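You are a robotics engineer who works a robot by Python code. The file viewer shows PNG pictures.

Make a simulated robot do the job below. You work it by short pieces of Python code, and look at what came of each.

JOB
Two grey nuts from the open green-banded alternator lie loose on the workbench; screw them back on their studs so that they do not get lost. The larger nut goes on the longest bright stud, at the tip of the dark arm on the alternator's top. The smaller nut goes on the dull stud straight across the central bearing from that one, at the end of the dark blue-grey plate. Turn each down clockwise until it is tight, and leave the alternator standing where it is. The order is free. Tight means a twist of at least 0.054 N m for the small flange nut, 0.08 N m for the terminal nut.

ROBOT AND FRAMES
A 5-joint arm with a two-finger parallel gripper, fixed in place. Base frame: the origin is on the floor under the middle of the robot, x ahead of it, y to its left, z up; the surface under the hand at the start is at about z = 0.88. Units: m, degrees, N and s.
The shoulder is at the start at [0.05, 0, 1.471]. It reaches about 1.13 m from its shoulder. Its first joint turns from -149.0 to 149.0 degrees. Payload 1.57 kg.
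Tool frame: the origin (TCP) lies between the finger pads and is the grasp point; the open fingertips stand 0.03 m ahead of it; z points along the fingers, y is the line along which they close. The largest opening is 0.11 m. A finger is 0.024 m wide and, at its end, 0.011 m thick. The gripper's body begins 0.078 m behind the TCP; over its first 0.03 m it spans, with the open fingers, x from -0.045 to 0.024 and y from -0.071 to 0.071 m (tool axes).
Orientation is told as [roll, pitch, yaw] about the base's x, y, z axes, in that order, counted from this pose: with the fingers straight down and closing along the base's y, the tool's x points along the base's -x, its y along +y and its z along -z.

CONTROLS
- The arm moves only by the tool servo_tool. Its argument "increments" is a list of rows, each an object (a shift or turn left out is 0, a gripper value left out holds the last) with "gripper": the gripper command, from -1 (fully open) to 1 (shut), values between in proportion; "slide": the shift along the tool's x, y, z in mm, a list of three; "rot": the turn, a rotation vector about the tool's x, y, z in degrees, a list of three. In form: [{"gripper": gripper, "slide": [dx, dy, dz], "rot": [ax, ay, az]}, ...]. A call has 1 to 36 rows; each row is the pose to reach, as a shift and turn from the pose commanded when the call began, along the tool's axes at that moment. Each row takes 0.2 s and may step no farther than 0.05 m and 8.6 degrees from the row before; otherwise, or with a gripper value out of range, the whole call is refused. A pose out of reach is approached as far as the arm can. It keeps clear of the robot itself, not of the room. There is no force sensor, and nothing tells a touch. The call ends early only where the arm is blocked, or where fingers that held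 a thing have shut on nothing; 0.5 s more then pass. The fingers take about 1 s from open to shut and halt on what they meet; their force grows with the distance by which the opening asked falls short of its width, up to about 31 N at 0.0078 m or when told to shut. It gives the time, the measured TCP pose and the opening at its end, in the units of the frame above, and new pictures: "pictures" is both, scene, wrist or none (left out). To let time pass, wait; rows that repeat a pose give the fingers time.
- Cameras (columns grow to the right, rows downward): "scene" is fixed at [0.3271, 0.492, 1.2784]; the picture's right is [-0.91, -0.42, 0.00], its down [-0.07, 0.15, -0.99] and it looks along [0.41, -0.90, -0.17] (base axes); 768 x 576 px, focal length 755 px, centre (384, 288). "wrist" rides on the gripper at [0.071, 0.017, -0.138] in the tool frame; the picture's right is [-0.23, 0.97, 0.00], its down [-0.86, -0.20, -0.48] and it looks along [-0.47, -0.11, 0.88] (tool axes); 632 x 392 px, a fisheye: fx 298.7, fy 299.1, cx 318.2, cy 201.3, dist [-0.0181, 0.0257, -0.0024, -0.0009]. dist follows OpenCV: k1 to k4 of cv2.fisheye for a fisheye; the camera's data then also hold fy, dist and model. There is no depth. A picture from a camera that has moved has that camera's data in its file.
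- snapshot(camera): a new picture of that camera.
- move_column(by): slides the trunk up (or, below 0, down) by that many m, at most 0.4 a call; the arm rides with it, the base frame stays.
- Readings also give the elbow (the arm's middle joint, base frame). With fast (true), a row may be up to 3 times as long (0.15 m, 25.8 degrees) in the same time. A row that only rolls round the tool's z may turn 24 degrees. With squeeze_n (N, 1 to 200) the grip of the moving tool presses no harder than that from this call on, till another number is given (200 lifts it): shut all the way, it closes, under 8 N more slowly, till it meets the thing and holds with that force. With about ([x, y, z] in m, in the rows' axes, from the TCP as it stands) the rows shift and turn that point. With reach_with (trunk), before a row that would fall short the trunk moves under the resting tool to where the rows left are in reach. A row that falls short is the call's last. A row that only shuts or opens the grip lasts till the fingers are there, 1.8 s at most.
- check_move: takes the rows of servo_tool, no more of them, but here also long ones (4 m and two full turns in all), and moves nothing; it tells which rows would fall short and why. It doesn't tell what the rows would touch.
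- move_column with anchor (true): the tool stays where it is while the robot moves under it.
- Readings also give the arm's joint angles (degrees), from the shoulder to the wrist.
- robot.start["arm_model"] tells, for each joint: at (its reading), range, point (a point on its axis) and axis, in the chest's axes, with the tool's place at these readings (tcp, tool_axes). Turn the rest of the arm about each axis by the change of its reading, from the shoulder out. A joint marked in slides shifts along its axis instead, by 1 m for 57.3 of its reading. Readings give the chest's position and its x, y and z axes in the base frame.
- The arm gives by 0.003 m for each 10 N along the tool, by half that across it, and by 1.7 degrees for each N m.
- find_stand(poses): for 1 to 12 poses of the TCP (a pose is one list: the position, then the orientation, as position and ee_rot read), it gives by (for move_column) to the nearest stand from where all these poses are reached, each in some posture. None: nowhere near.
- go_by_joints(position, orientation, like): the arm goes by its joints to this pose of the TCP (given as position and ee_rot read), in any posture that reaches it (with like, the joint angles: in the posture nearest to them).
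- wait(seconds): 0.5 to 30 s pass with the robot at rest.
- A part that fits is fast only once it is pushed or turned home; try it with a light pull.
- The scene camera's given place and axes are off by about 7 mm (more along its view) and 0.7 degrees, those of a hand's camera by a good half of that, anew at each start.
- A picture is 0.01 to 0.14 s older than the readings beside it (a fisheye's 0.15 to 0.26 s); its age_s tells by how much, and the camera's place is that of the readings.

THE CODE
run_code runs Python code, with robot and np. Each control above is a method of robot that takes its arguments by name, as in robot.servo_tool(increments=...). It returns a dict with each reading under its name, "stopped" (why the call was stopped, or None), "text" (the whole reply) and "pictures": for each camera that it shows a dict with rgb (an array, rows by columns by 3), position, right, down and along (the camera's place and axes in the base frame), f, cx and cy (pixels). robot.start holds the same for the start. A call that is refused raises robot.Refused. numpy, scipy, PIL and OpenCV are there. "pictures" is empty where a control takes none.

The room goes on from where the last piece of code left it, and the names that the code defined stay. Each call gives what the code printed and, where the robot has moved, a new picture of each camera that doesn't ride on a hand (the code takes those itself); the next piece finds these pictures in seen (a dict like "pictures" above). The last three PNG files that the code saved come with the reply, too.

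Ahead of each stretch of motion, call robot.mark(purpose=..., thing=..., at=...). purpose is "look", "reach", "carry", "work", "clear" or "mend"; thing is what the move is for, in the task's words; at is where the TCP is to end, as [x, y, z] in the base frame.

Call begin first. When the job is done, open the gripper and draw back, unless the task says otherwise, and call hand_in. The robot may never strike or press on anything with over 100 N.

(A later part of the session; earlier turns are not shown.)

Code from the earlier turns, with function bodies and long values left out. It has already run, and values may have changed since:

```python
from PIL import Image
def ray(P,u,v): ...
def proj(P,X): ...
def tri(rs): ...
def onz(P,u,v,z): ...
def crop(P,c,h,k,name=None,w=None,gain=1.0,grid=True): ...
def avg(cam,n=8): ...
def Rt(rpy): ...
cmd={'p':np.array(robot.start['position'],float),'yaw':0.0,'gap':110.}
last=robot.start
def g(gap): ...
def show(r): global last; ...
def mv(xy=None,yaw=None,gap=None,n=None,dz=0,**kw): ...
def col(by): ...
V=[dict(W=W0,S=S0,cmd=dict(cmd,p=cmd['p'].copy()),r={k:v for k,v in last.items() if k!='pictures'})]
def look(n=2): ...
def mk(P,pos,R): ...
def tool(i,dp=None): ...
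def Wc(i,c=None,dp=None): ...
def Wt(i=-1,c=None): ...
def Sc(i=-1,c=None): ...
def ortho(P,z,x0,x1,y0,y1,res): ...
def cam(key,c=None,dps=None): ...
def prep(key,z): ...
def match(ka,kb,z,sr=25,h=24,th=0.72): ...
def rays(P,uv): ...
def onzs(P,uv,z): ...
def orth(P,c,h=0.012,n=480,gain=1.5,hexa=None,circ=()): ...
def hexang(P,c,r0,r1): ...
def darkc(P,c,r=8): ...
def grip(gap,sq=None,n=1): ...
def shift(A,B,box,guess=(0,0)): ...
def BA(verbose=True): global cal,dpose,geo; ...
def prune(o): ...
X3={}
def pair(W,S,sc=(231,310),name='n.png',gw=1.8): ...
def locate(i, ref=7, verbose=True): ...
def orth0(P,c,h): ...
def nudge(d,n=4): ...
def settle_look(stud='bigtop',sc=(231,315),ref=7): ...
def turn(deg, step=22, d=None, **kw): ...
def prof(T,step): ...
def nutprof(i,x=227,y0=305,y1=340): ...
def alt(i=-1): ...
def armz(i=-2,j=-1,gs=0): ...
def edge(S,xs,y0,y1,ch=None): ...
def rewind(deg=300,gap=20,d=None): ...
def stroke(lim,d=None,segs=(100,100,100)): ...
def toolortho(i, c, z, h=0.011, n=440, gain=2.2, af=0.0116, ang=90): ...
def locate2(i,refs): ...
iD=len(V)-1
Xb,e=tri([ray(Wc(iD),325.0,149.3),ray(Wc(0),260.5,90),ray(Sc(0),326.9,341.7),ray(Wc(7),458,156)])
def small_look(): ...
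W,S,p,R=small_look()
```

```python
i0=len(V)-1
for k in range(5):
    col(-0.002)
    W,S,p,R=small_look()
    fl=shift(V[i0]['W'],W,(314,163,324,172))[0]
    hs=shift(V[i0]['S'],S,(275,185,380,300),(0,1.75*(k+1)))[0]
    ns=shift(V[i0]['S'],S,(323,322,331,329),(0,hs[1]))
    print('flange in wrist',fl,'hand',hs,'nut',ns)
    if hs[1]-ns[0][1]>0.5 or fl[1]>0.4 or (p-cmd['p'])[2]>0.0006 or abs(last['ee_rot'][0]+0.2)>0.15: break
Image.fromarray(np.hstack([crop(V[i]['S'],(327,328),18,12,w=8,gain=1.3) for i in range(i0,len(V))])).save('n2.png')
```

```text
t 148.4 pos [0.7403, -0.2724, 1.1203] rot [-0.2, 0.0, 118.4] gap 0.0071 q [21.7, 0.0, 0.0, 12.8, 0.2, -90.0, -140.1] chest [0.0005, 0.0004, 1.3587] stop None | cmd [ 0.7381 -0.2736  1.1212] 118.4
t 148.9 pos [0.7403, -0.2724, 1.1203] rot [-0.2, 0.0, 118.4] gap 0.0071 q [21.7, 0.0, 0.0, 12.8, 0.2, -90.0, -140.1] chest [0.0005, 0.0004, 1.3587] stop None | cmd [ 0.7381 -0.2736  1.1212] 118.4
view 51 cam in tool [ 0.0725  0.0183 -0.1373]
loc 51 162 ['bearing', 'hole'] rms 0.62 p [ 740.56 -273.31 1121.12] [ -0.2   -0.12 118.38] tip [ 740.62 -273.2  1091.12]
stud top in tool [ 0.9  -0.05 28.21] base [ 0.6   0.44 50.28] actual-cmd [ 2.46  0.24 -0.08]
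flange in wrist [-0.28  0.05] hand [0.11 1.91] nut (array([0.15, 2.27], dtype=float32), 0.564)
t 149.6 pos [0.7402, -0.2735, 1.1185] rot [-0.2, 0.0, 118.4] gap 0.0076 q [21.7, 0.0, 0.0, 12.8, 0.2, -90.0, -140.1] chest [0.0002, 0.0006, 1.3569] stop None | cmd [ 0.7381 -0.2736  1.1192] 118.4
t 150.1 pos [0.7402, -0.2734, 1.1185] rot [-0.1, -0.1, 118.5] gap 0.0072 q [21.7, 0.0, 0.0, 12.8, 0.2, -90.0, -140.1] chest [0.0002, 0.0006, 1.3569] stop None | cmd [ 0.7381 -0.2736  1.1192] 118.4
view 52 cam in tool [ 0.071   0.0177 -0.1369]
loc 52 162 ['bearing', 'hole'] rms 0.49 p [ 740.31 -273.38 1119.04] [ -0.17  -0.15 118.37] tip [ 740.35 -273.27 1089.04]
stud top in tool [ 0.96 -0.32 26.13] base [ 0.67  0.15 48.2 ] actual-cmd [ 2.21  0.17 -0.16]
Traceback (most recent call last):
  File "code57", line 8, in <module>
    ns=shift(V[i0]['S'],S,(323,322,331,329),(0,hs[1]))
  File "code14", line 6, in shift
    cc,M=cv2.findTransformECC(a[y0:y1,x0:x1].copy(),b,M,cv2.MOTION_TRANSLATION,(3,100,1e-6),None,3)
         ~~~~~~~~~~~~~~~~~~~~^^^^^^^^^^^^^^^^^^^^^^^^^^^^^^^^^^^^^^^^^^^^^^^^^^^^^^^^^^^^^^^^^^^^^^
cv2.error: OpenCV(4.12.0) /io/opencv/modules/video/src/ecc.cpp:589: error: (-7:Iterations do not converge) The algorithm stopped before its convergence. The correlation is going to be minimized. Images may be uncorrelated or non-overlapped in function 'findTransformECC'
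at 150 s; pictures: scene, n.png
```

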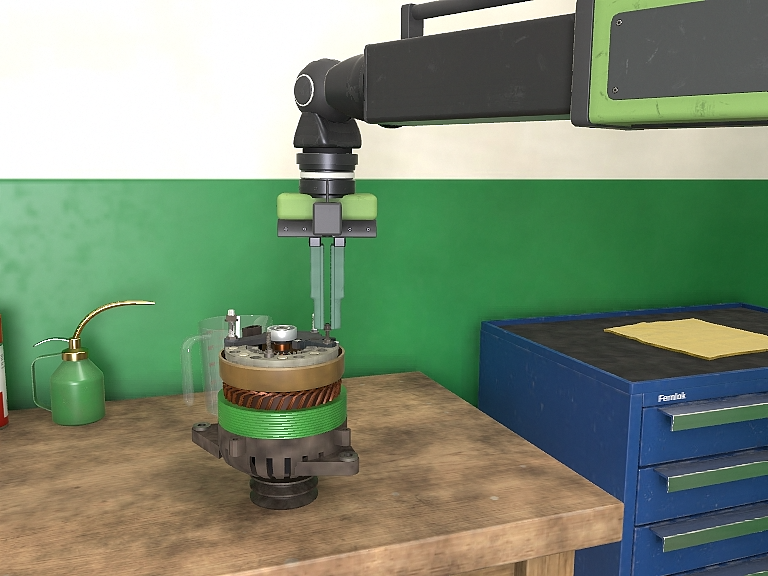

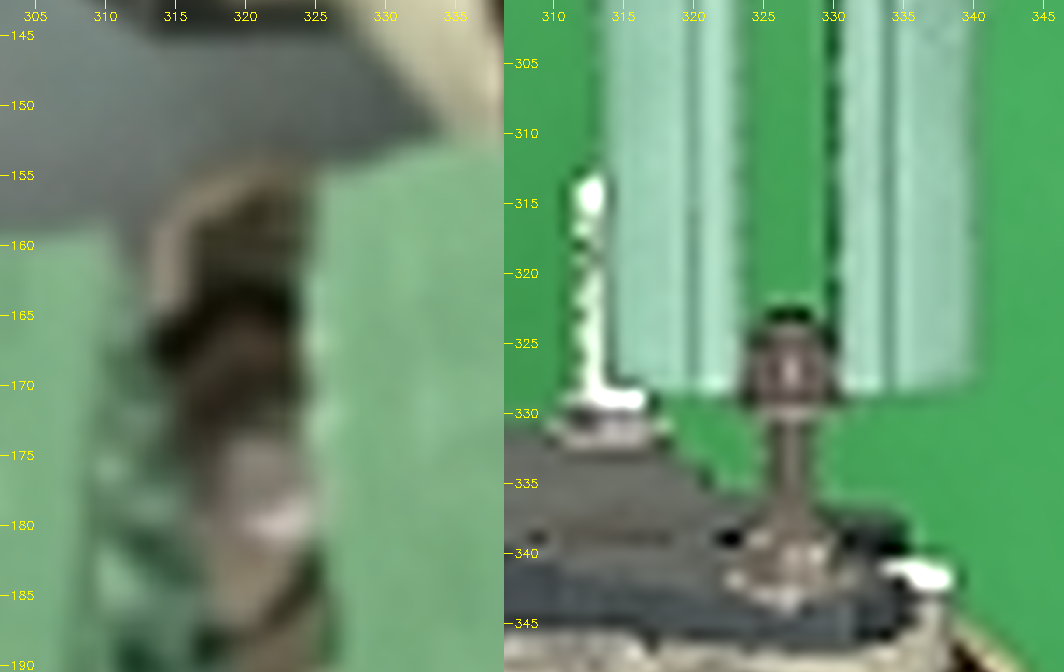

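```python
col(-0.0012)
W,S,p,R=small_look();alt()
Image.fromarray(np.hstack([crop(V[i]['S'],(327,328),14,16,w=8,gain=1.4) for i in range(i0,len(V))])).save('n2.png')
Image.fromarray(np.hstack([crop(V[i]['W'],(321,173),16,14,w=9,gain=2.6) for i in range(i0,len(V))])).save('n.png')
for i in range(i0,len(V)):
    im=V[i]['S']['rgb'];rg=(im[...,0]-im[...,1])
    print(i,'nut',im[317:336,324,1].round(0).astype(int),'\n   finger',im[322:336,321:323,0].mean(1).round(0).astype(int))
```

```text
t 150.7 pos [0.7399, -0.273, 1.1184] rot [-0.3, 0.1, 118.5] gap 0.0072 q [21.7, 0.0, 0.0, 12.8, 0.2, -89.9, -140.1] chest [-0.0011, 0.0003, 1.3562] stop None | cmd [ 0.7381 -0.2736  1.118 ] 118.4
t 151.2 pos [0.7399, -0.273, 1.1181] rot [-0.3, 0.1, 118.5] gap 0.0072 q [21.7, 0.0, 0.0, 12.7, 0.2, -89.8, -140.1] chest [-0.001, 0.0002, 1.356] stop None | cmd [ 0.7381 -0.2736  1.118 ] 118.4
view 53 cam in tool [ 0.0718  0.0162 -0.1372]
loc 53 158 ['bearing', 'hole'] rms 0.48 p [ 740.02 -272.99 1118.73] [ -0.31  -0.04 118.38] tip [ 740.15 -272.9  1088.73]
stud top in tool [ 1.39 -0.33 25.82] base [ 1.05  0.19 47.89] actual-cmd [1.92 0.56 0.73]
earR [-0.12  0.35] earL [ 0.41 -0.18] pulley [-0.02  0.03]
50 nut [120 119 112 118 124  66  68  69  58 116 116 119 121 122 120 121 121 118 123] 
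   finger [137 136 142 119  49  56  51  52  52  51  53  58  65  66]
51 nut [115 116 117 115 116  90  63  63  62  60  78 103 119 123 124 122 124 120 124] 
   finger [132 136 138 137 148  87  55  54  52  52  53  58  65  66]
52 nut [109 116 116 110 114 113 115  92  70  87  74  58  40  89 118 122 122 119 124] 
   finger [130 131 130 132 133 135 145  76  58  54  53  58  56  59]
53 nut [115 118 118 115 116 112 116 110  66  85  78  65  26  79 121 118 119 121 118] 
   finger [131 131 130 133 133 136 142 124  43  54  50  56  72  62]
at 151 s; pictures: scene, n2.png, n.png
```

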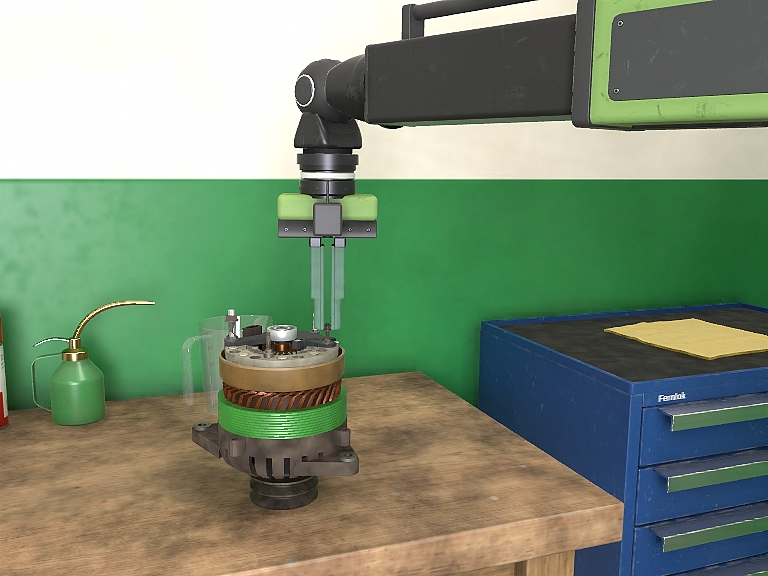

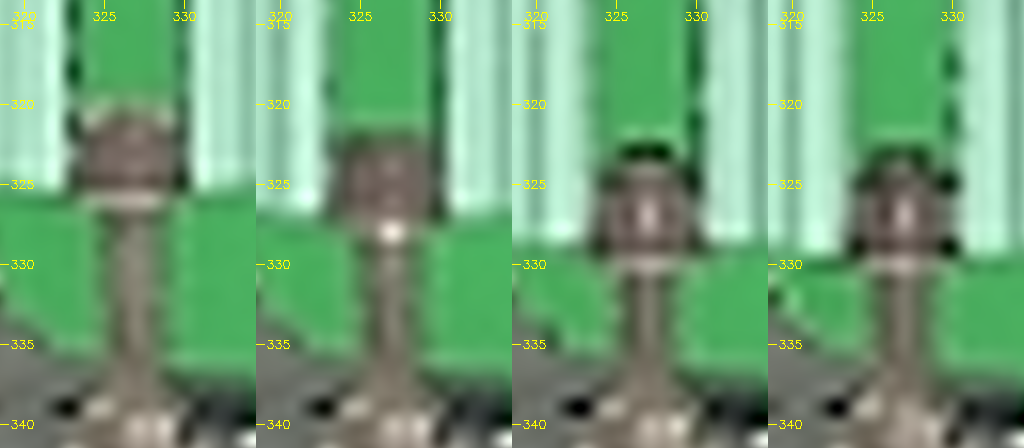

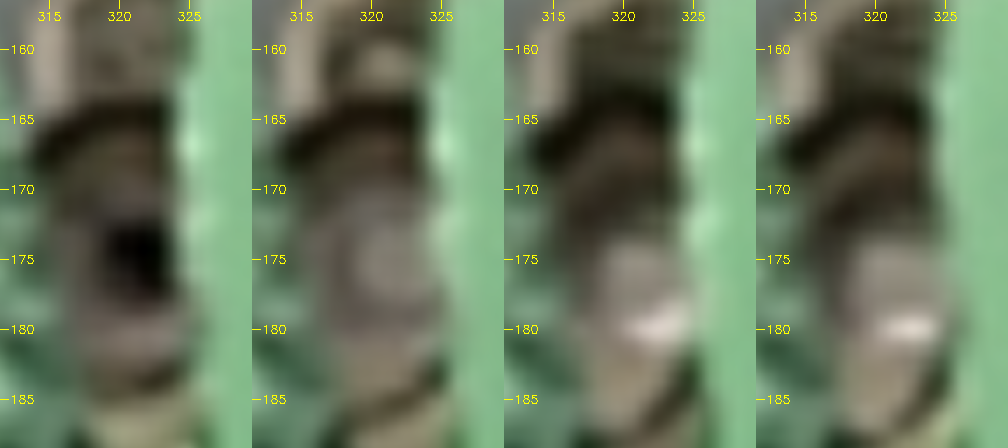

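```python
robot.mark(purpose='work',thing='screw the smaller nut down the dull stud',at=[0.741,-0.274,1.116])
def turn_about(deg,ex):
    n=int(np.ceil(deg/8.4));rows=[{'rot':[0,0,float(deg*(i+1)/n)]} for i in range(n)]
    r=robot.servo_tool(increments=rows,about=[ex,0,0])
    c=cmd['p']+Rt([0,0,cmd['yaw']])@[ex,0,0];cmd['yaw']-=deg;cmd['p']=c-Rt([0,0,cmd['yaw']])@[ex,0,0];show(r);return r
grip(0,200);look(3)
turn_about(90,0.0013)
show(robot.wait(seconds=0.5));W,S=look(3);alt();armz()
Image.fromarray(np.hstack([crop(V[i]['W'],(321,173),16,16,w=12,gain=2.6) for i in (-3,-2,-1)])).save('n.png')
```

```text
t 151.5 pos [0.7399, -0.273, 1.118] rot [-0.3, 0.1, 118.5] gap 0.0072 q [21.7, 0.0, 0.0, 12.7, 0.2, -89.8, -140.1] chest [-0.001, 0.0002, 1.356] stop None | cmd [ 0.7381 -0.2736  1.118 ] 118.4
view 54 cam in tool [ 0.0718  0.0162 -0.1373]
t 154.2 pos [0.7437, -0.2738, 1.1177] rot [0.2, 0.1, 28.7] gap 0.0081 q [21.6, 0.0, 0.0, 12.9, 0.1, -90.2, -50.4] chest [-0.0004, 0.0004, 1.3564] stop None | cmd [ 0.7399 -0.2741  1.118 ] 28.4
t 154.7 pos [0.7437, -0.274, 1.1177] rot [0.2, 0.1, 28.7] gap 0.0081 q [21.6, 0.0, 0.0, 12.9, 0.1, -90.1, -50.3] chest [-0.0004, 0.0003, 1.3565] stop None | cmd [ 0.7399 -0.2741  1.118 ] 28.4
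view 55 cam in tool [ 0.0738  0.0171 -0.1379]
earR [ 0.61 -0.05] earL [-0.4   0.24] pulley [-0.03  0.  ]
arm moved up mm -0.15
at 155 s; pictures: scene, n.png
```

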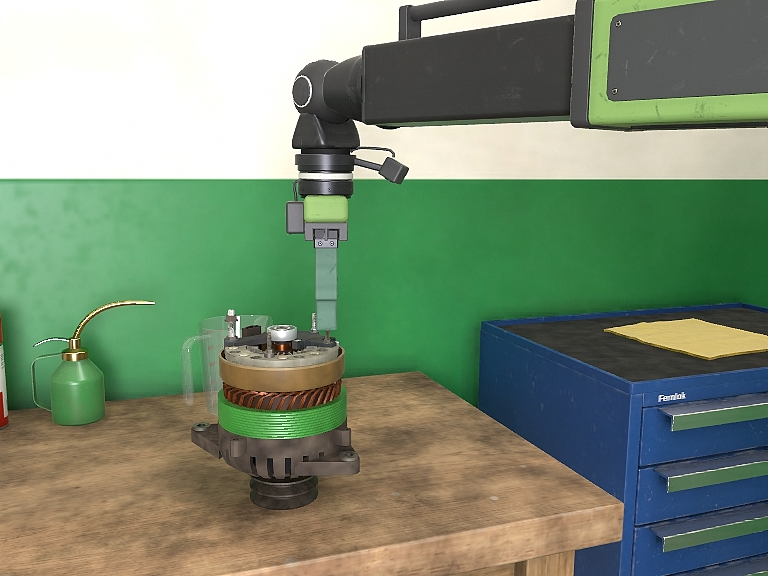

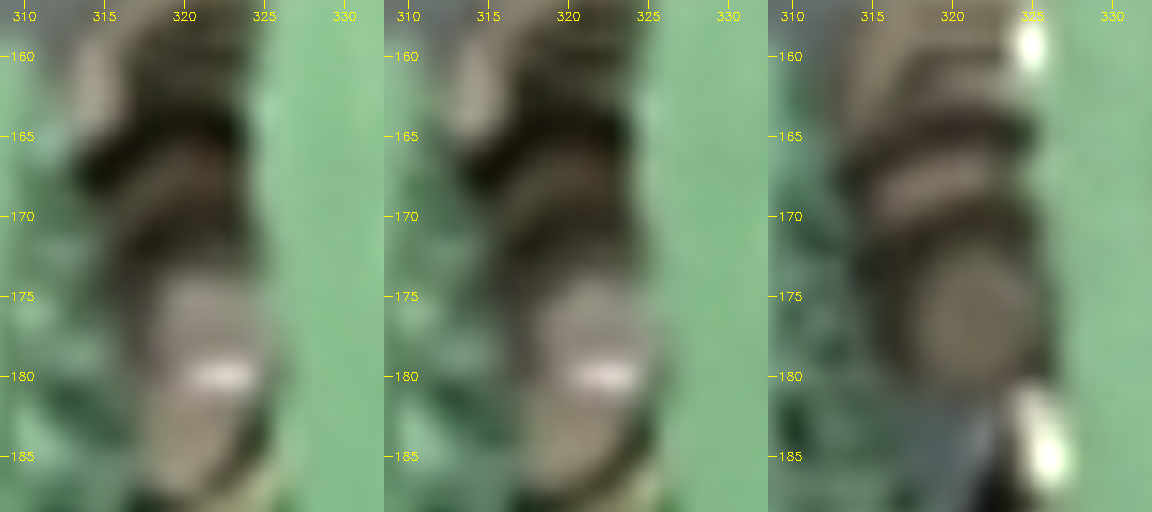

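```python
turn_about(30,0.0013)
show(robot.wait(seconds=0.5));W,S=look(3);alt();armz()
Image.fromarray(np.hstack([crop(V[i]['W'],(321,173),16,16,w=12,gain=2.6) for i in (-3,-2,-1)])).save('n.png')
print(last['text'])
```

```text
t 156.0 pos [0.7441, -0.2735, 1.1178] rot [0.2, 0.1, -1.2] gap 0.0073 q [21.6, 0.0, 0.0, 12.9, 0.1, -90.2, -20.4] chest [-0.0005, 0.0004, 1.3565] stop None | cmd [ 0.74   -0.2747  1.118 ] -1.6
t 156.5 pos [0.7442, -0.2736, 1.1178] rot [0.2, 0.1, -1.1] gap 0.0071 q [21.6, 0.0, 0.0, 12.9, 0.1, -90.2, -20.5] chest [-0.0005, 0.0004, 1.3565] stop None | cmd [ 0.74   -0.2747  1.118 ] -1.6
view 56 cam in tool [ 0.0729  0.0169 -0.1376]
earR [-0.52  0.47] earL [ 0.66 -0.36] pulley [-0.01  0.03]
arm moved up mm 0.09
clock: 156.5
position: [0.7442, -0.2736, 1.1178]
ee_rot: [0.2, 0.1, -1.1]
finger_gap: 0.0071
joint angles: [21.6, 0.0, 0.0, 12.9, 0.1, -90.2, -20.5]
elbow: [0.6497, -0.2366, 1.3556]
trunk travel left (down, up): [-0.851, 0.119]
chest position: [-0.0005, 0.0004, 1.3565]
chest axes: [[1.0, 0.0, 0.0], [0.0, 1.0, -0.0001], [0.0, 0.0001, 1.0]]
at 157 s; pictures: scene, n.png
```

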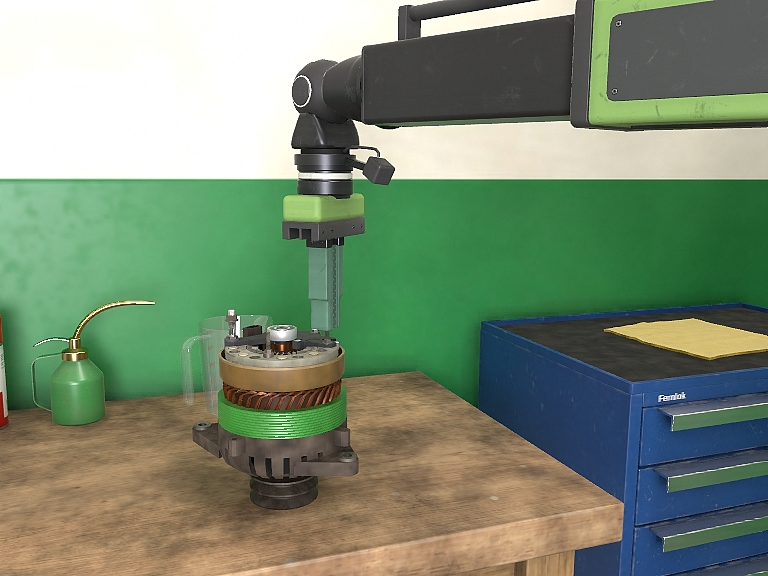

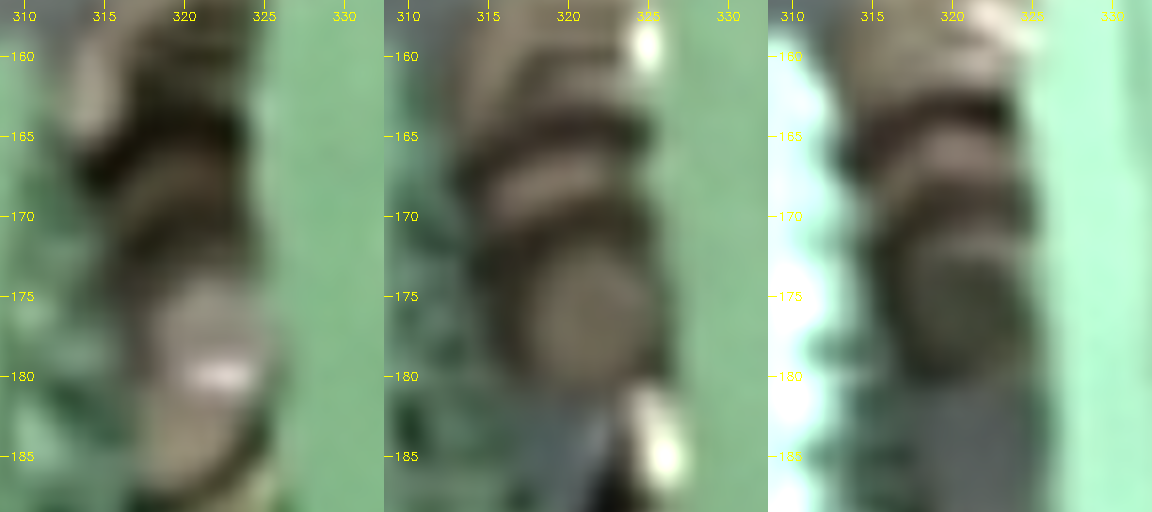

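```python
d=(np.array([0.7385,-0.2745])-cmd['p'][:2])*1000
rewind(120,17,d=d)
W,S,p,R=small_look();alt();iS=len(V)-1
```

```text
t 159.0 pos [0.7413, -0.2746, 1.119] rot [0.1, -0.1, 118.3] gap 0.0174 q [21.7, 0.0, 0.0, 12.8, 0.0, -90.1, -140.0] chest [-0.0006, 0.0002, 1.3565] stop None | cmd [ 0.7385 -0.2745  1.118 ] 118.4
t 159.5 pos [0.7415, -0.2745, 1.119] rot [0.1, 0.0, 118.2] gap 0.0174 q [21.7, 0.0, 0.0, 12.8, -0.1, -90.0, -139.9] chest [-0.0006, 0.0003, 1.3565] stop None | cmd [ 0.7385 -0.2745  1.118 ] 118.4
view 57 cam in tool [ 0.0726  0.0172 -0.1362]
loc 57 166 ['bearing', 'hole'] rms 0.56 p [ 741.07 -274.79 1118.17] [  0.06  -0.01 118.23] tip [ 741.04 -274.8  1088.17]
stud top in tool [-0.7  -0.42 25.27] base [-1.05 -0.03 47.34] actual-cmd [ 2.57 -0.29  0.17]
earR [-0.47  0.44] earL [ 0.65 -0.3 ] pulley [-0.01  0.  ]
at 159 s; pictures: scene, n.png
```

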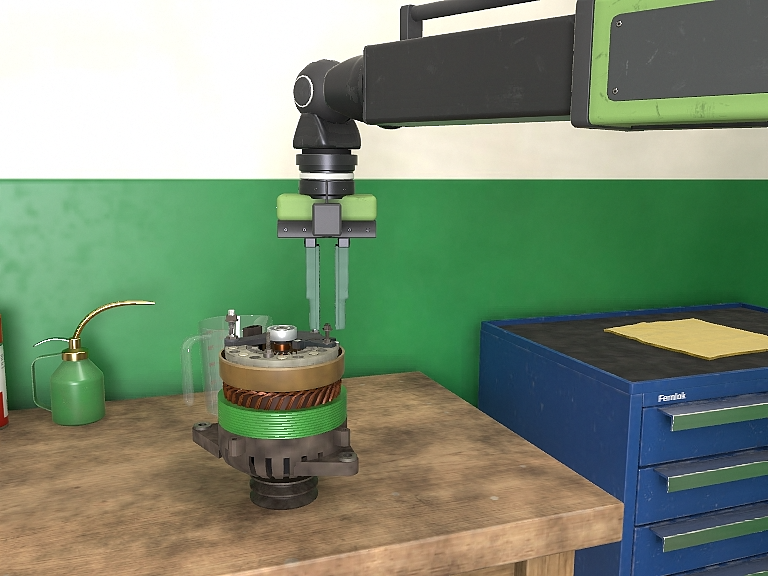

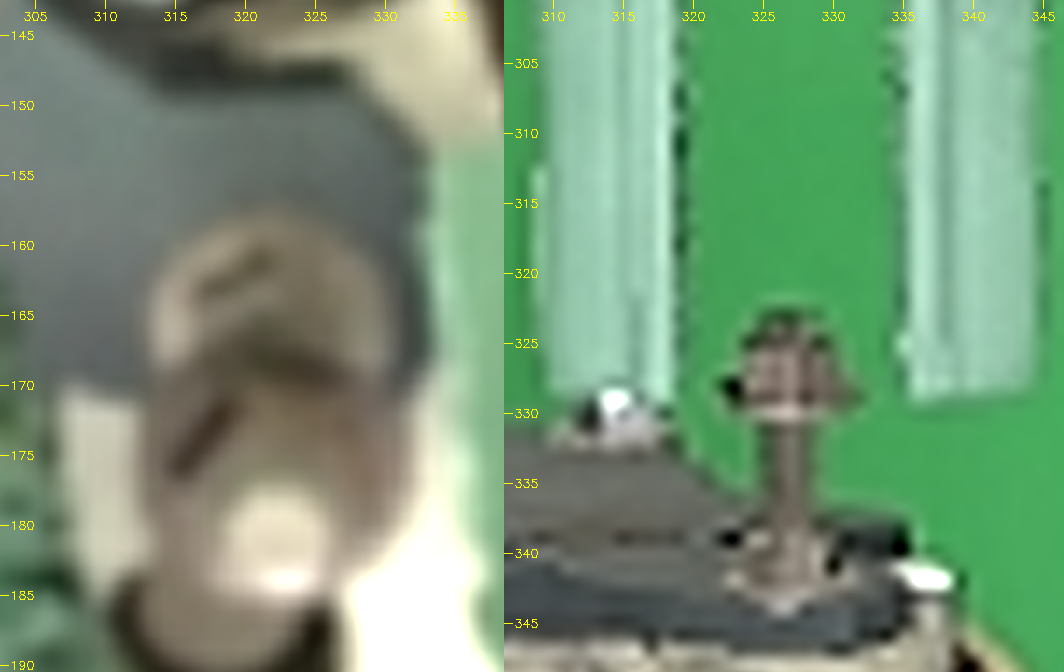

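```python
def centre_grip(d,rot=0.):
    R=Rt([0,0,cmd['yaw']]);d=np.array([d[0],d[1],0.]);sl=[float(x) for x in R.T@d]
    r=robot.servo_tool(increments=[{'slide':[x/2 for x in sl],'rot':[0,0,rot/2]},{'slide':sl,'rot':[0,0,float(rot)]},{'slide':sl,'rot':[0,0,float(rot)],'gripper':1},{'slide':sl,'rot':[0,0,float(rot)]}],squeeze_n=200)
    cmd['p']=cmd['p']+d/1000;cmd['gap']=0;cmd['yaw']-=rot;show(r);return r
r=centre_grip((-0.7,1.4));look(3)
if r['finger_gap']<0.008:
    turn(90,22,d=(0.6,-1.2))
    show(robot.wait(seconds=0.5));W,S=look(3);alt();armz()
Image.fromarray(np.hstack([crop(V[i]['W'],(321,175),16,16,w=12,gain=2.6) for i in (-3,-2,-1)])).save('n.png')
```

```text
t 160.5 pos [0.7405, -0.2732, 1.119] rot [0.2, 0.0, 118.3] gap 0.0072 q [21.5, 0.0, 0.0, 12.8, -0.2, -90.2, -139.8] chest [-0.0008, 0.0001, 1.3565] stop None | cmd [ 0.7378 -0.2731  1.118 ] 118.4
view 58 cam in tool [ 0.0712  0.017  -0.1362]
t 162.7 pos [0.7407, -0.2737, 1.119] rot [0.3, 0.3, 28.6] gap 0.0071 q [21.6, 0.0, 0.0, 12.9, -0.1, -90.4, -50.1] chest [-0.0007, 0.0002, 1.3565] stop None | cmd [ 0.7384 -0.2743  1.118 ] 28.4
t 163.2 pos [0.7407, -0.2736, 1.119] rot [0.3, 0.2, 28.4] gap 0.0071 q [21.5, 0.0, 0.0, 12.9, -0.1, -90.4, -50.0] chest [-0.0008, 0.0002, 1.3565] stop None | cmd [ 0.7384 -0.2743  1.118 ] 28.4
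view 59 cam in tool [ 0.0719  0.017  -0.1364]
earR [-0.95  0.7 ] earL [ 1.  -0.7] pulley [-0.01  0.01]
arm moved up mm 0.05
at 163 s; pictures: scene, n.png
```

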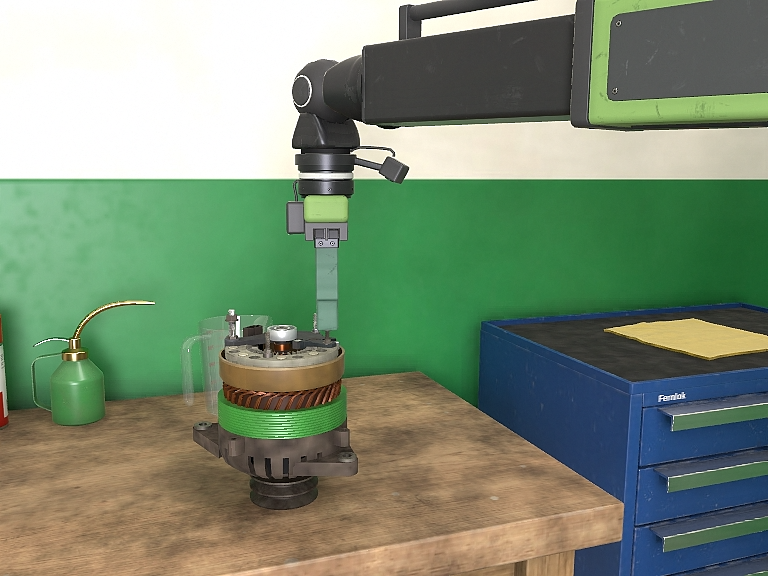

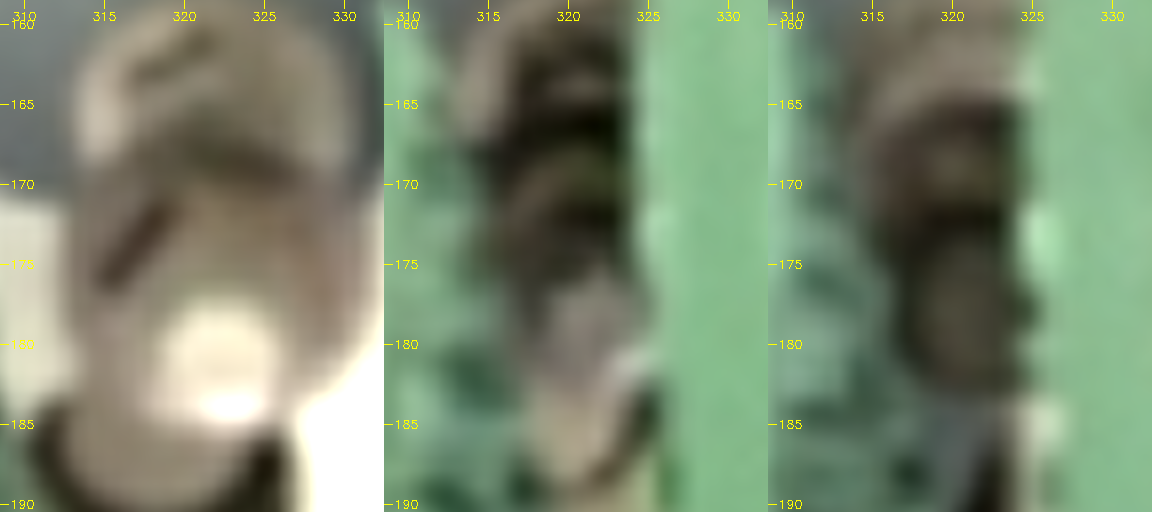

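```python
tight=False
for a in (100,115):
    r=turn(a,22)
    if r['finger_gap']>0.0075 or r['stopped']: tight=True;break
print('tight?',tight)
if not tight: rewind(312,17,d=(-0.6,1.2))
show(robot.wait(seconds=0.5));W,S=look(4);alt()
SV=[iS,len(V)-1]
def hist():
    Image.fromarray(np.vstack([np.hstack([crop(V[i]['S'],(327,331),13,16,w=9,gain=1.4) for i in SV[-4:]]),np.hstack([crop(V[i]['W'],(322,177),16,12,w=12,gain=1.9) for i in SV[-4:]])])).save('n.png')
hist()
```

```text
t 164.9 pos [0.7399, -0.2739, 1.1185] rot [-0.2, 0.1, -71.6] gap 0.007 q [21.6, 0.0, 0.0, 12.8, -0.1, -90.2, 50.0] chest [-0.0006, 0.0003, 1.3565] stop None | cmd [ 0.7384 -0.2743  1.118 ] -71.6
t 166.8 pos [0.7393, -0.2726, 1.1176] rot [-0.2, -0.2, 173.5] gap 0.007 q [21.6, 0.0, 0.0, 12.8, 0.1, -90.2, 165.0] chest [-0.0007, 0.0002, 1.3565] stop None | cmd [ 0.7384 -0.2743  1.118 ] -186.6
tight? False
t 170.8 pos [0.7397, -0.2725, 1.1186] rot [0.1, -0.2, 125.2] gap 0.0172 q [21.5, 0.0, 0.0, 12.8, 0.0, -90.2, -146.8] chest [-0.0007, 0.0003, 1.3565] stop None | cmd [ 0.7378 -0.2731  1.118 ] 125.4
t 171.3 pos [0.7396, -0.2725, 1.1185] rot [0.1, -0.2, 125.4] gap 0.0172 q [21.5, 0.0, 0.0, 12.8, 0.0, -90.2, -146.9] chest [-0.0006, 0.0003, 1.3565] stop None | cmd [ 0.7378 -0.2731  1.118 ] 125.4
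view 60 cam in tool [ 0.0723  0.0165 -0.1364]
earR [-1.37  0.83] earL [ 1.29 -0.8 ] pulley [-0.    0.01]
at 171 s; pictures: scene, n.png
```

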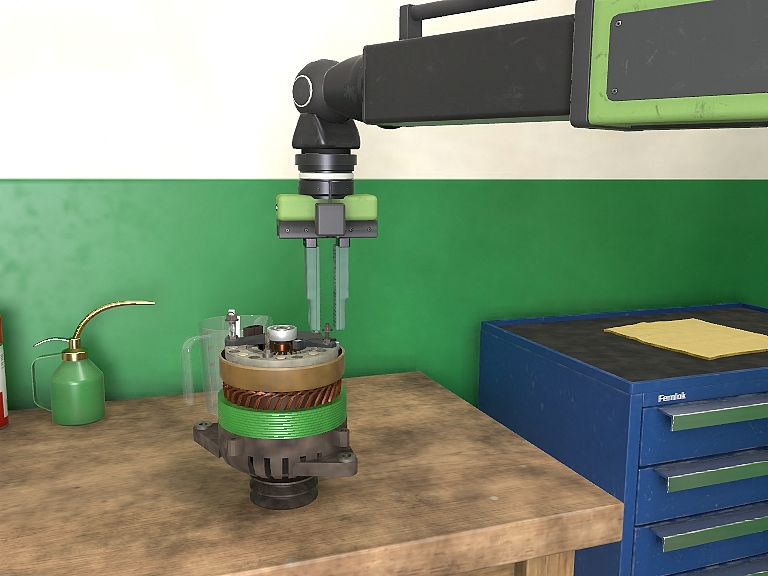

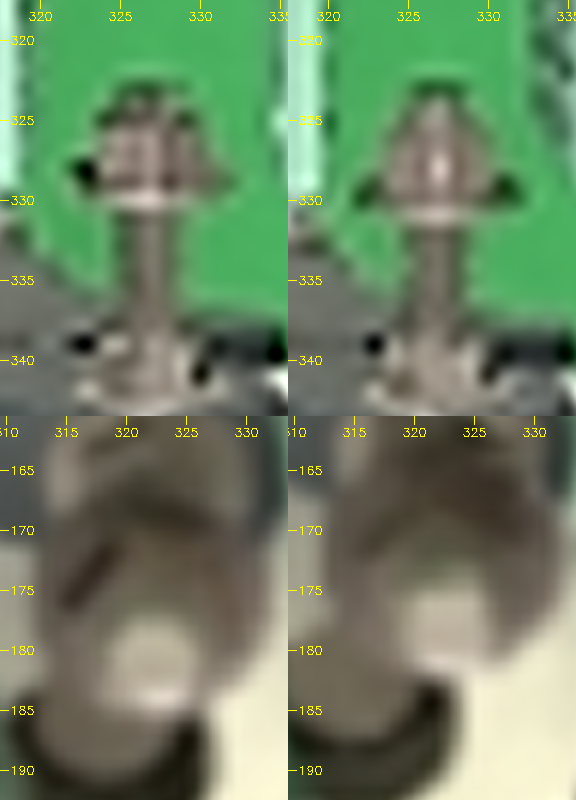

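```python
def cycle(dz,d0=(0,0),rot=0.,segs=(100,100,107),back=307):
    if dz: col(dz)
    r=centre_grip(d0,rot)
    if r['finger_gap']>0.008: print('wide grip');return None
    tight=False
    for k,a in enumerate(segs):
        r=turn(a,22,d=(0.6,-1.2) if k==0 else None)
        if r['finger_gap']>0.0074 or r['stopped']: tight=True;break
    print('tight?',tight)
    if not tight: rewind(back,17,d=(-0.6,1.2))
    show(robot.wait(seconds=0.5));look(4);alt();SV.append(len(V)-1);hist();return tight
cycle(-0.001,rot=4.)
```

```text
t 171.9 pos [0.7395, -0.2715, 1.1168] rot [0.2, -0.1, 125.4] gap 0.0172 q [21.5, 0.0, 0.0, 12.8, 0.0, -90.2, -146.9] chest [0.0002, -0.0005, 1.3552] stop None | cmd [ 0.7378 -0.2731  1.117 ] 125.4
t 173.3 pos [0.7393, -0.2717, 1.1168] rot [0.3, -0.2, 121.5] gap 0.0072 q [21.5, 0.0, 0.0, 12.8, -0.1, -90.3, -143.0] chest [0.0, -0.0007, 1.3552] stop None | cmd [ 0.7378 -0.2731  1.117 ] 121.4
t 175.6 pos [0.7407, -0.2733, 1.1169] rot [0.2, -0.1, 21.6] gap 0.0071 q [21.6, 0.0, 0.0, 12.8, 0.3, -90.1, -43.2] chest [0.0004, -0.0005, 1.3552] stop None | cmd [ 0.7384 -0.2743  1.117 ] 21.4
t 177.4 pos [0.7414, -0.2733, 1.1165] rot [0.0, -0.1, -78.6] gap 0.0071 q [21.6, 0.0, 0.0, 12.8, -0.1, -90.0, 57.0] chest [0.0003, -0.0004, 1.3552] stop None | cmd [ 0.7384 -0.2743  1.117 ] -78.6
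t 179.2 pos [0.7411, -0.2728, 1.1165] rot [0.2, -0.3, 174.5] gap 0.0071 q [21.5, 0.0, 0.0, 12.8, -0.3, -90.3, 164.0] chest [0.0001, -0.0008, 1.3552] stop None | cmd [ 0.7384 -0.2743  1.117 ] -185.6
tight? False
t 183.2 pos [0.7408, -0.273, 1.1166] rot [0.3, -0.2, 121.5] gap 0.0173 q [21.5, 0.0, 0.0, 12.9, -0.1, -90.3, -143.0] chest [0.0002, -0.0005, 1.3552] stop None | cmd [ 0.7378 -0.2731  1.117 ] 121.4
t 183.7 pos [0.7408, -0.2731, 1.1166] rot [0.2, -0.2, 121.4] gap 0.0173 q [21.5, 0.0, 0.0, 12.8, -0.1, -90.3, -142.9] chest [0.0002, -0.0005, 1.3552] stop None | cmd [ 0.7378 -0.2731  1.117 ] 121.4
view 61 cam in tool [ 0.0709  0.0163 -0.1373]
earR [-0.93  0.69] earL [ 0.92 -0.64] pulley [-0.03  0.  ]
at 184 s; pictures: scene, n.png
```

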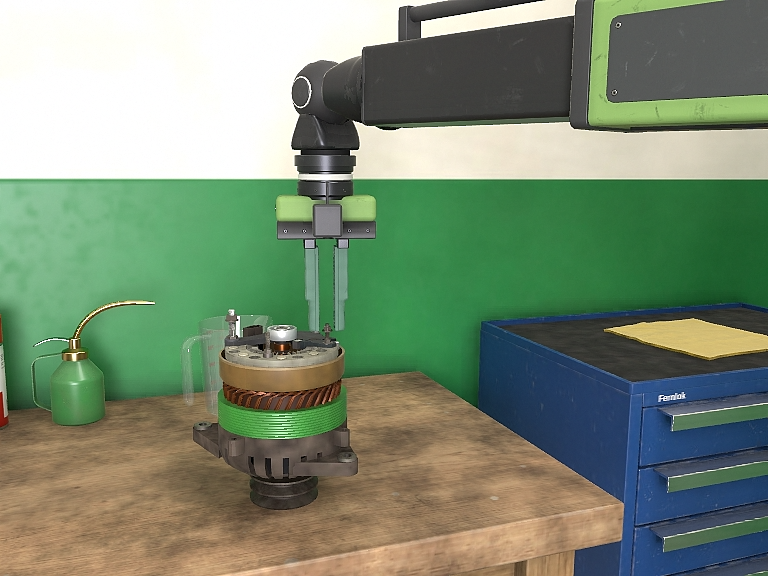

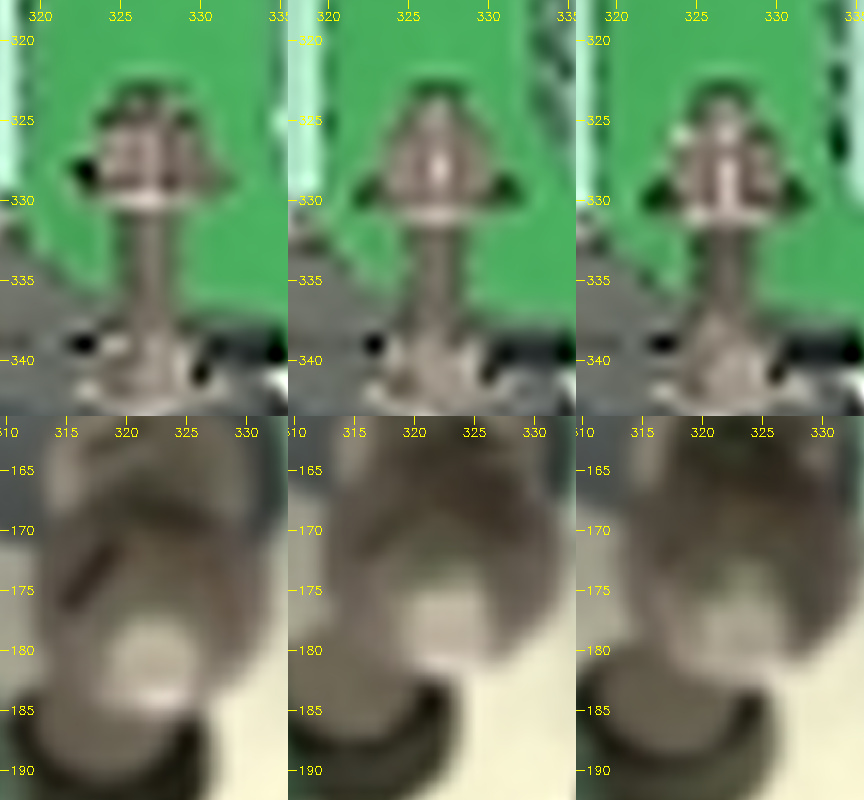

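```python
cycle(0)
```

```text
t 184.7 pos [0.7405, -0.2729, 1.1176] rot [-0.1, -0.1, 121.4] gap 0.0069 q [21.6, 0.0, 0.0, 12.8, 0.2, -90.0, -143.0] chest [0.0001, -0.0007, 1.3552] stop None | cmd [ 0.7378 -0.2731  1.117 ] 121.4
t 187.0 pos [0.7416, -0.2732, 1.1169] rot [0.5, 0.2, 21.7] gap 0.0071 q [21.6, 0.0, 0.0, 12.9, 0.1, -90.3, -43.4] chest [0.0004, -0.0007, 1.3552] stop None | cmd [ 0.7384 -0.2743  1.117 ] 21.4
t 188.8 pos [0.7415, -0.2733, 1.1171] rot [-0.3, 0.0, -78.4] gap 0.0071 q [21.6, 0.0, 0.0, 12.9, -0.1, -90.4, 56.8] chest [0.0001, -0.0006, 1.3552] stop None | cmd [ 0.7384 -0.2743  1.117 ] -78.6
t 190.5 pos [0.7413, -0.2733, 1.117] rot [-0.4, -0.2, 174.3] gap 0.0071 q [21.7, 0.0, 0.0, 12.8, 0.2, -90.3, 164.0] chest [0.0002, -0.0006, 1.3552] stop None | cmd [ 0.7384 -0.2743  1.117 ] -185.6
tight? False
t 194.6 pos [0.7403, -0.2731, 1.1177] rot [-0.1, 0.1, 121.4] gap 0.0174 q [21.5, 0.0, 0.0, 12.8, 0.0, -89.8, -142.9] chest [0.0002, -0.0005, 1.3552] stop None | cmd [ 0.7378 -0.2731  1.117 ] 121.4
t 195.1 pos [0.7403, -0.2729, 1.1178] rot [0.0, 0.4, 121.3] gap 0.0174 q [21.5, 0.0, 0.0, 12.7, -0.1, -89.8, -142.8] chest [0.0002, -0.0005, 1.3552] stop None | cmd [ 0.7378 -0.2731  1.117 ] 121.4
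view 62 cam in tool [ 0.0723  0.0173 -0.1368]
earR [-0.35  0.45] earL [ 0.55 -0.26] pulley [-0.03  0.  ]
at 195 s; pictures: scene, n.png
```

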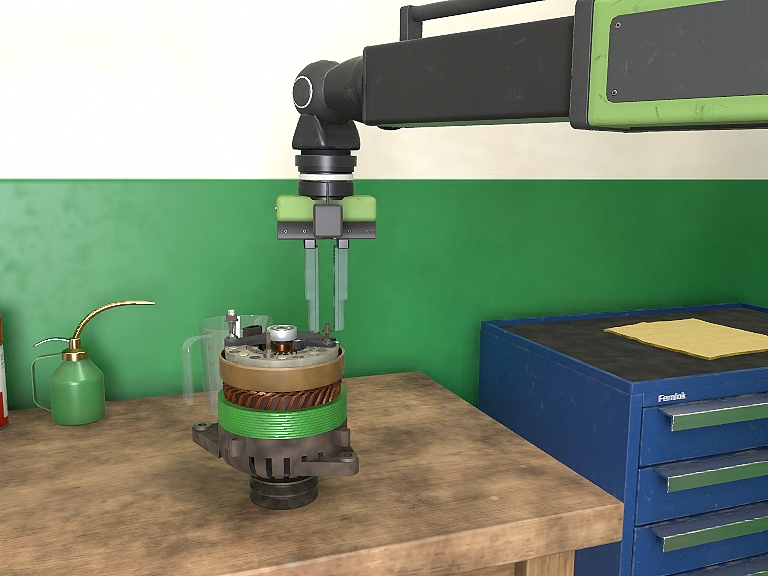

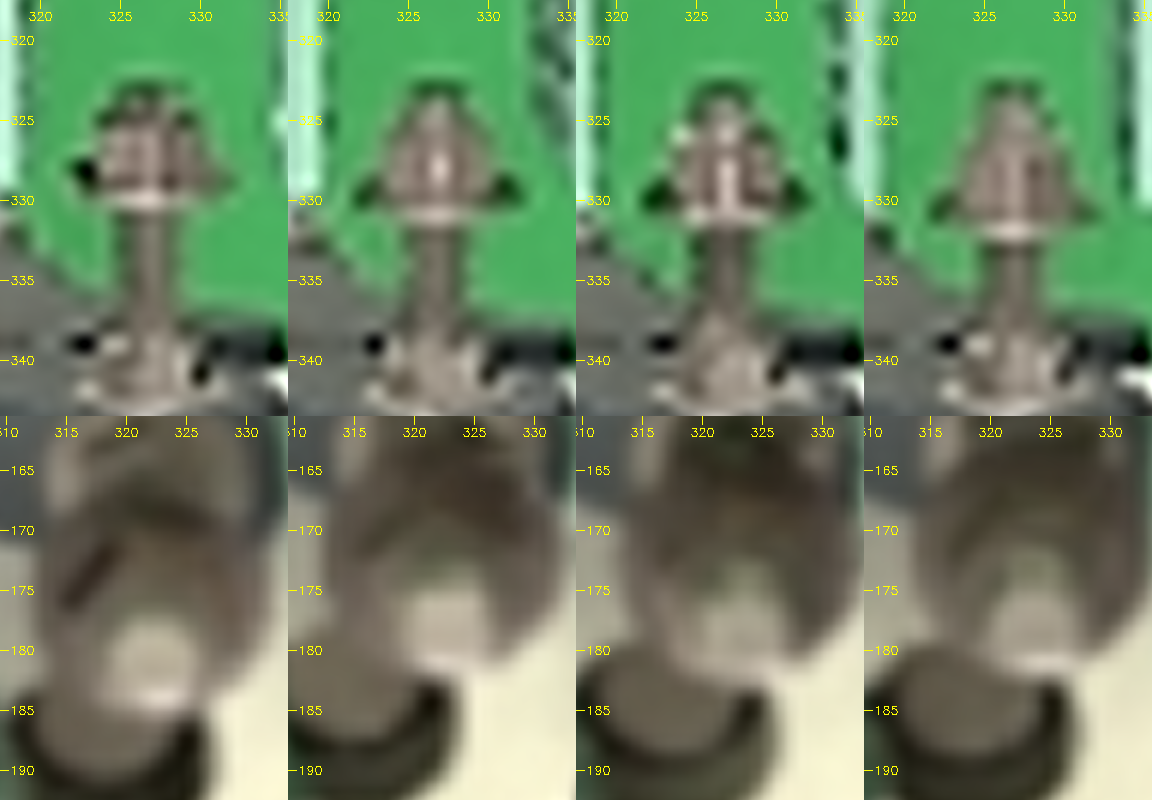

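```python
cycle(-0.0013,d0=(-0.3,-0.4),segs=(100,110,97))
```

```text
t 195.7 pos [0.7411, -0.2733, 1.1164] rot [0.0, 0.3, 121.3] gap 0.0174 q [21.5, 0.0, 0.0, 12.7, -0.1, -89.8, -142.8] chest [-0.0005, -0.0001, 1.3539] stop None | cmd [ 0.7378 -0.2731  1.1157] 121.4
t 196.7 pos [0.7409, -0.2743, 1.1167] rot [-0.1, 0.3, 121.4] gap 0.0072 q [21.6, 0.0, 0.0, 12.7, -0.1, -89.8, -143.0] chest [-0.0004, -0.0001, 1.3539] stop None | cmd [ 0.7375 -0.2735  1.1157] 121.4
t 199.1 pos [0.7405, -0.2752, 1.1153] rot [0.2, 0.1, 21.3] gap 0.007 q [21.7, 0.0, 0.0, 12.9, 0.0, -90.3, -43.0] chest [-0.0001, 0.0, 1.3539] stop None | cmd [ 0.7381 -0.2747  1.1157] 21.4
t 200.8 pos [0.7403, -0.2748, 1.1165] rot [-0.4, 0.1, -88.6] gap 0.0078 q [21.7, 0.0, 0.0, 12.9, 0.1, -90.3, 66.8] chest [-0.0008, 0.0, 1.3539] stop None | cmd [ 0.7381 -0.2747  1.1157] -88.6
tight? True
t 201.3 pos [0.7404, -0.2749, 1.1164] rot [-0.3, 0.0, -88.6] gap 0.0078 q [21.7, 0.0, 0.0, 12.9, 0.0, -90.3, 66.9] chest [-0.0008, -0.0001, 1.3539] stop None | cmd [ 0.7381 -0.2747  1.1157] -88.6
view 63 cam in tool [ 0.0707  0.0155 -0.1366]
earR [-2.24  1.27] earL [ 2.19 -1.28] pulley [0.01 0.05]
at 201 s; pictures: scene, n.png
```

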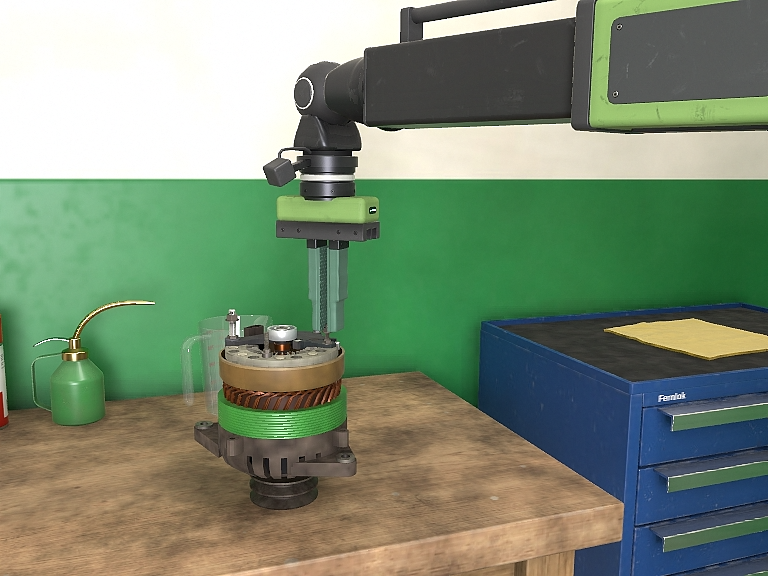

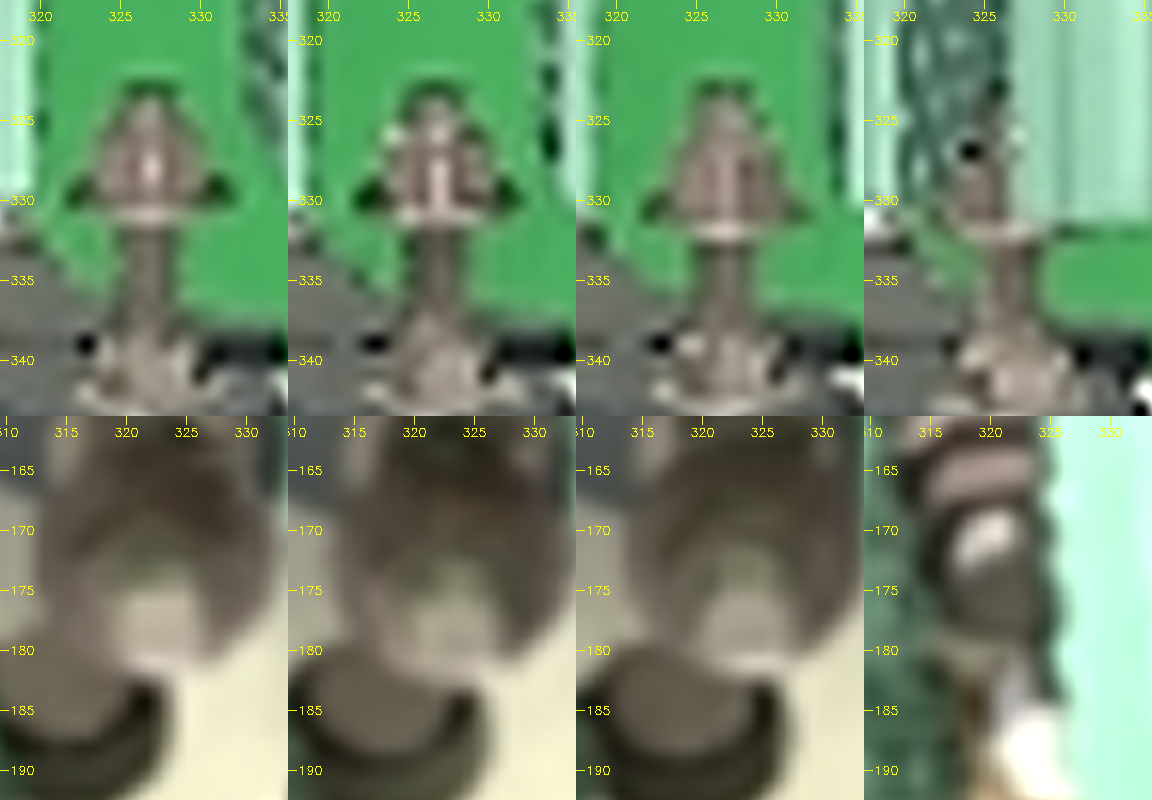

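```python
turn(60,22);look();alt()
turn(30,15)
show(robot.wait(seconds=0.5));look(4);alt();a0=len(V)-1
robot.mark(purpose='work',thing='light pull on the smaller nut',at=[0.741,-0.274,1.1175])
grip(0,12)
col(0.0018)
show(robot.wait(seconds=0.5));W,S=look(4);alt();armz(gs=2)
SV+=[a0-1,a0,a0+1];hist()
```

```text
t 202.6 pos [0.7408, -0.2756, 1.1174] rot [-0.3, -0.3, -148.4] gap 0.0078 q [21.7, 0.0, 0.0, 12.9, -0.1, -90.3, 126.7] chest [-0.0011, 0.0006, 1.3542] stop None | cmd [ 0.7381 -0.2747  1.1157] -148.6
view 64 cam in tool [ 0.0705  0.0168 -0.1352]
earR [ 0.87 -0.15] earL [-0.62  0.28] pulley [-0.01  0.02]
t 203.7 pos [0.7413, -0.2753, 1.1172] rot [-0.1, -0.1, -178.6] gap 0.0072 q [21.7, 0.0, 0.0, 12.9, 0.0, -90.2, 156.9] chest [0.0003, -0.0001, 1.3531] stop None | cmd [ 0.7381 -0.2747  1.1157] -178.6
t 204.2 pos [0.7413, -0.2753, 1.1172] rot [-0.1, -0.2, -178.7] gap 0.0072 q [21.7, 0.0, 0.0, 12.9, 0.0, -90.2, 157.0] chest [0.0003, -0.0001, 1.3532] stop None | cmd [ 0.7381 -0.2747  1.1157] -178.6
view 65 cam in tool [ 0.0706  0.0164 -0.1363]
earR [ 0.78 -0.11] earL [-0.56  0.25] pulley [-0.02  0.01]
t 204.7 pos [0.7413, -0.2753, 1.1172] rot [-0.1, -0.2, -178.7] gap 0.0075 q [21.7, 0.0, 0.0, 12.9, 0.0, -90.2, 157.0] chest [0.0003, -0.0001, 1.3532] stop None | cmd [ 0.7381 -0.2747  1.1157] -178.6
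t 205.4 pos [0.7429, -0.2761, 1.1167] rot [-0.1, -0.2, -178.6] gap 0.0076 q [21.7, 0.0, 0.0, 12.9, -0.1, -90.3, 157.0] chest [-0.0007, 0.0007, 1.3537] stop None | cmd [ 0.7381 -0.2747  1.1175] -178.6
t 205.9 pos [0.7429, -0.2762, 1.1167] rot [-0.1, -0.1, -178.6] gap 0.0076 q [21.7, 0.0, 0.0, 12.9, 0.0, -90.3, 157.0] chest [-0.0005, 0.0008, 1.3538] stop None | cmd [ 0.7381 -0.2747  1.1175] -178.6
view 66 cam in tool [ 0.0698  0.0158 -0.1357]
earR [ 1.07 -0.3 ] earL [-0.84  0.48] pulley [-0.01  0.01]
arm moved up mm 0.72
at 206 s; pictures: scene, n.png
```

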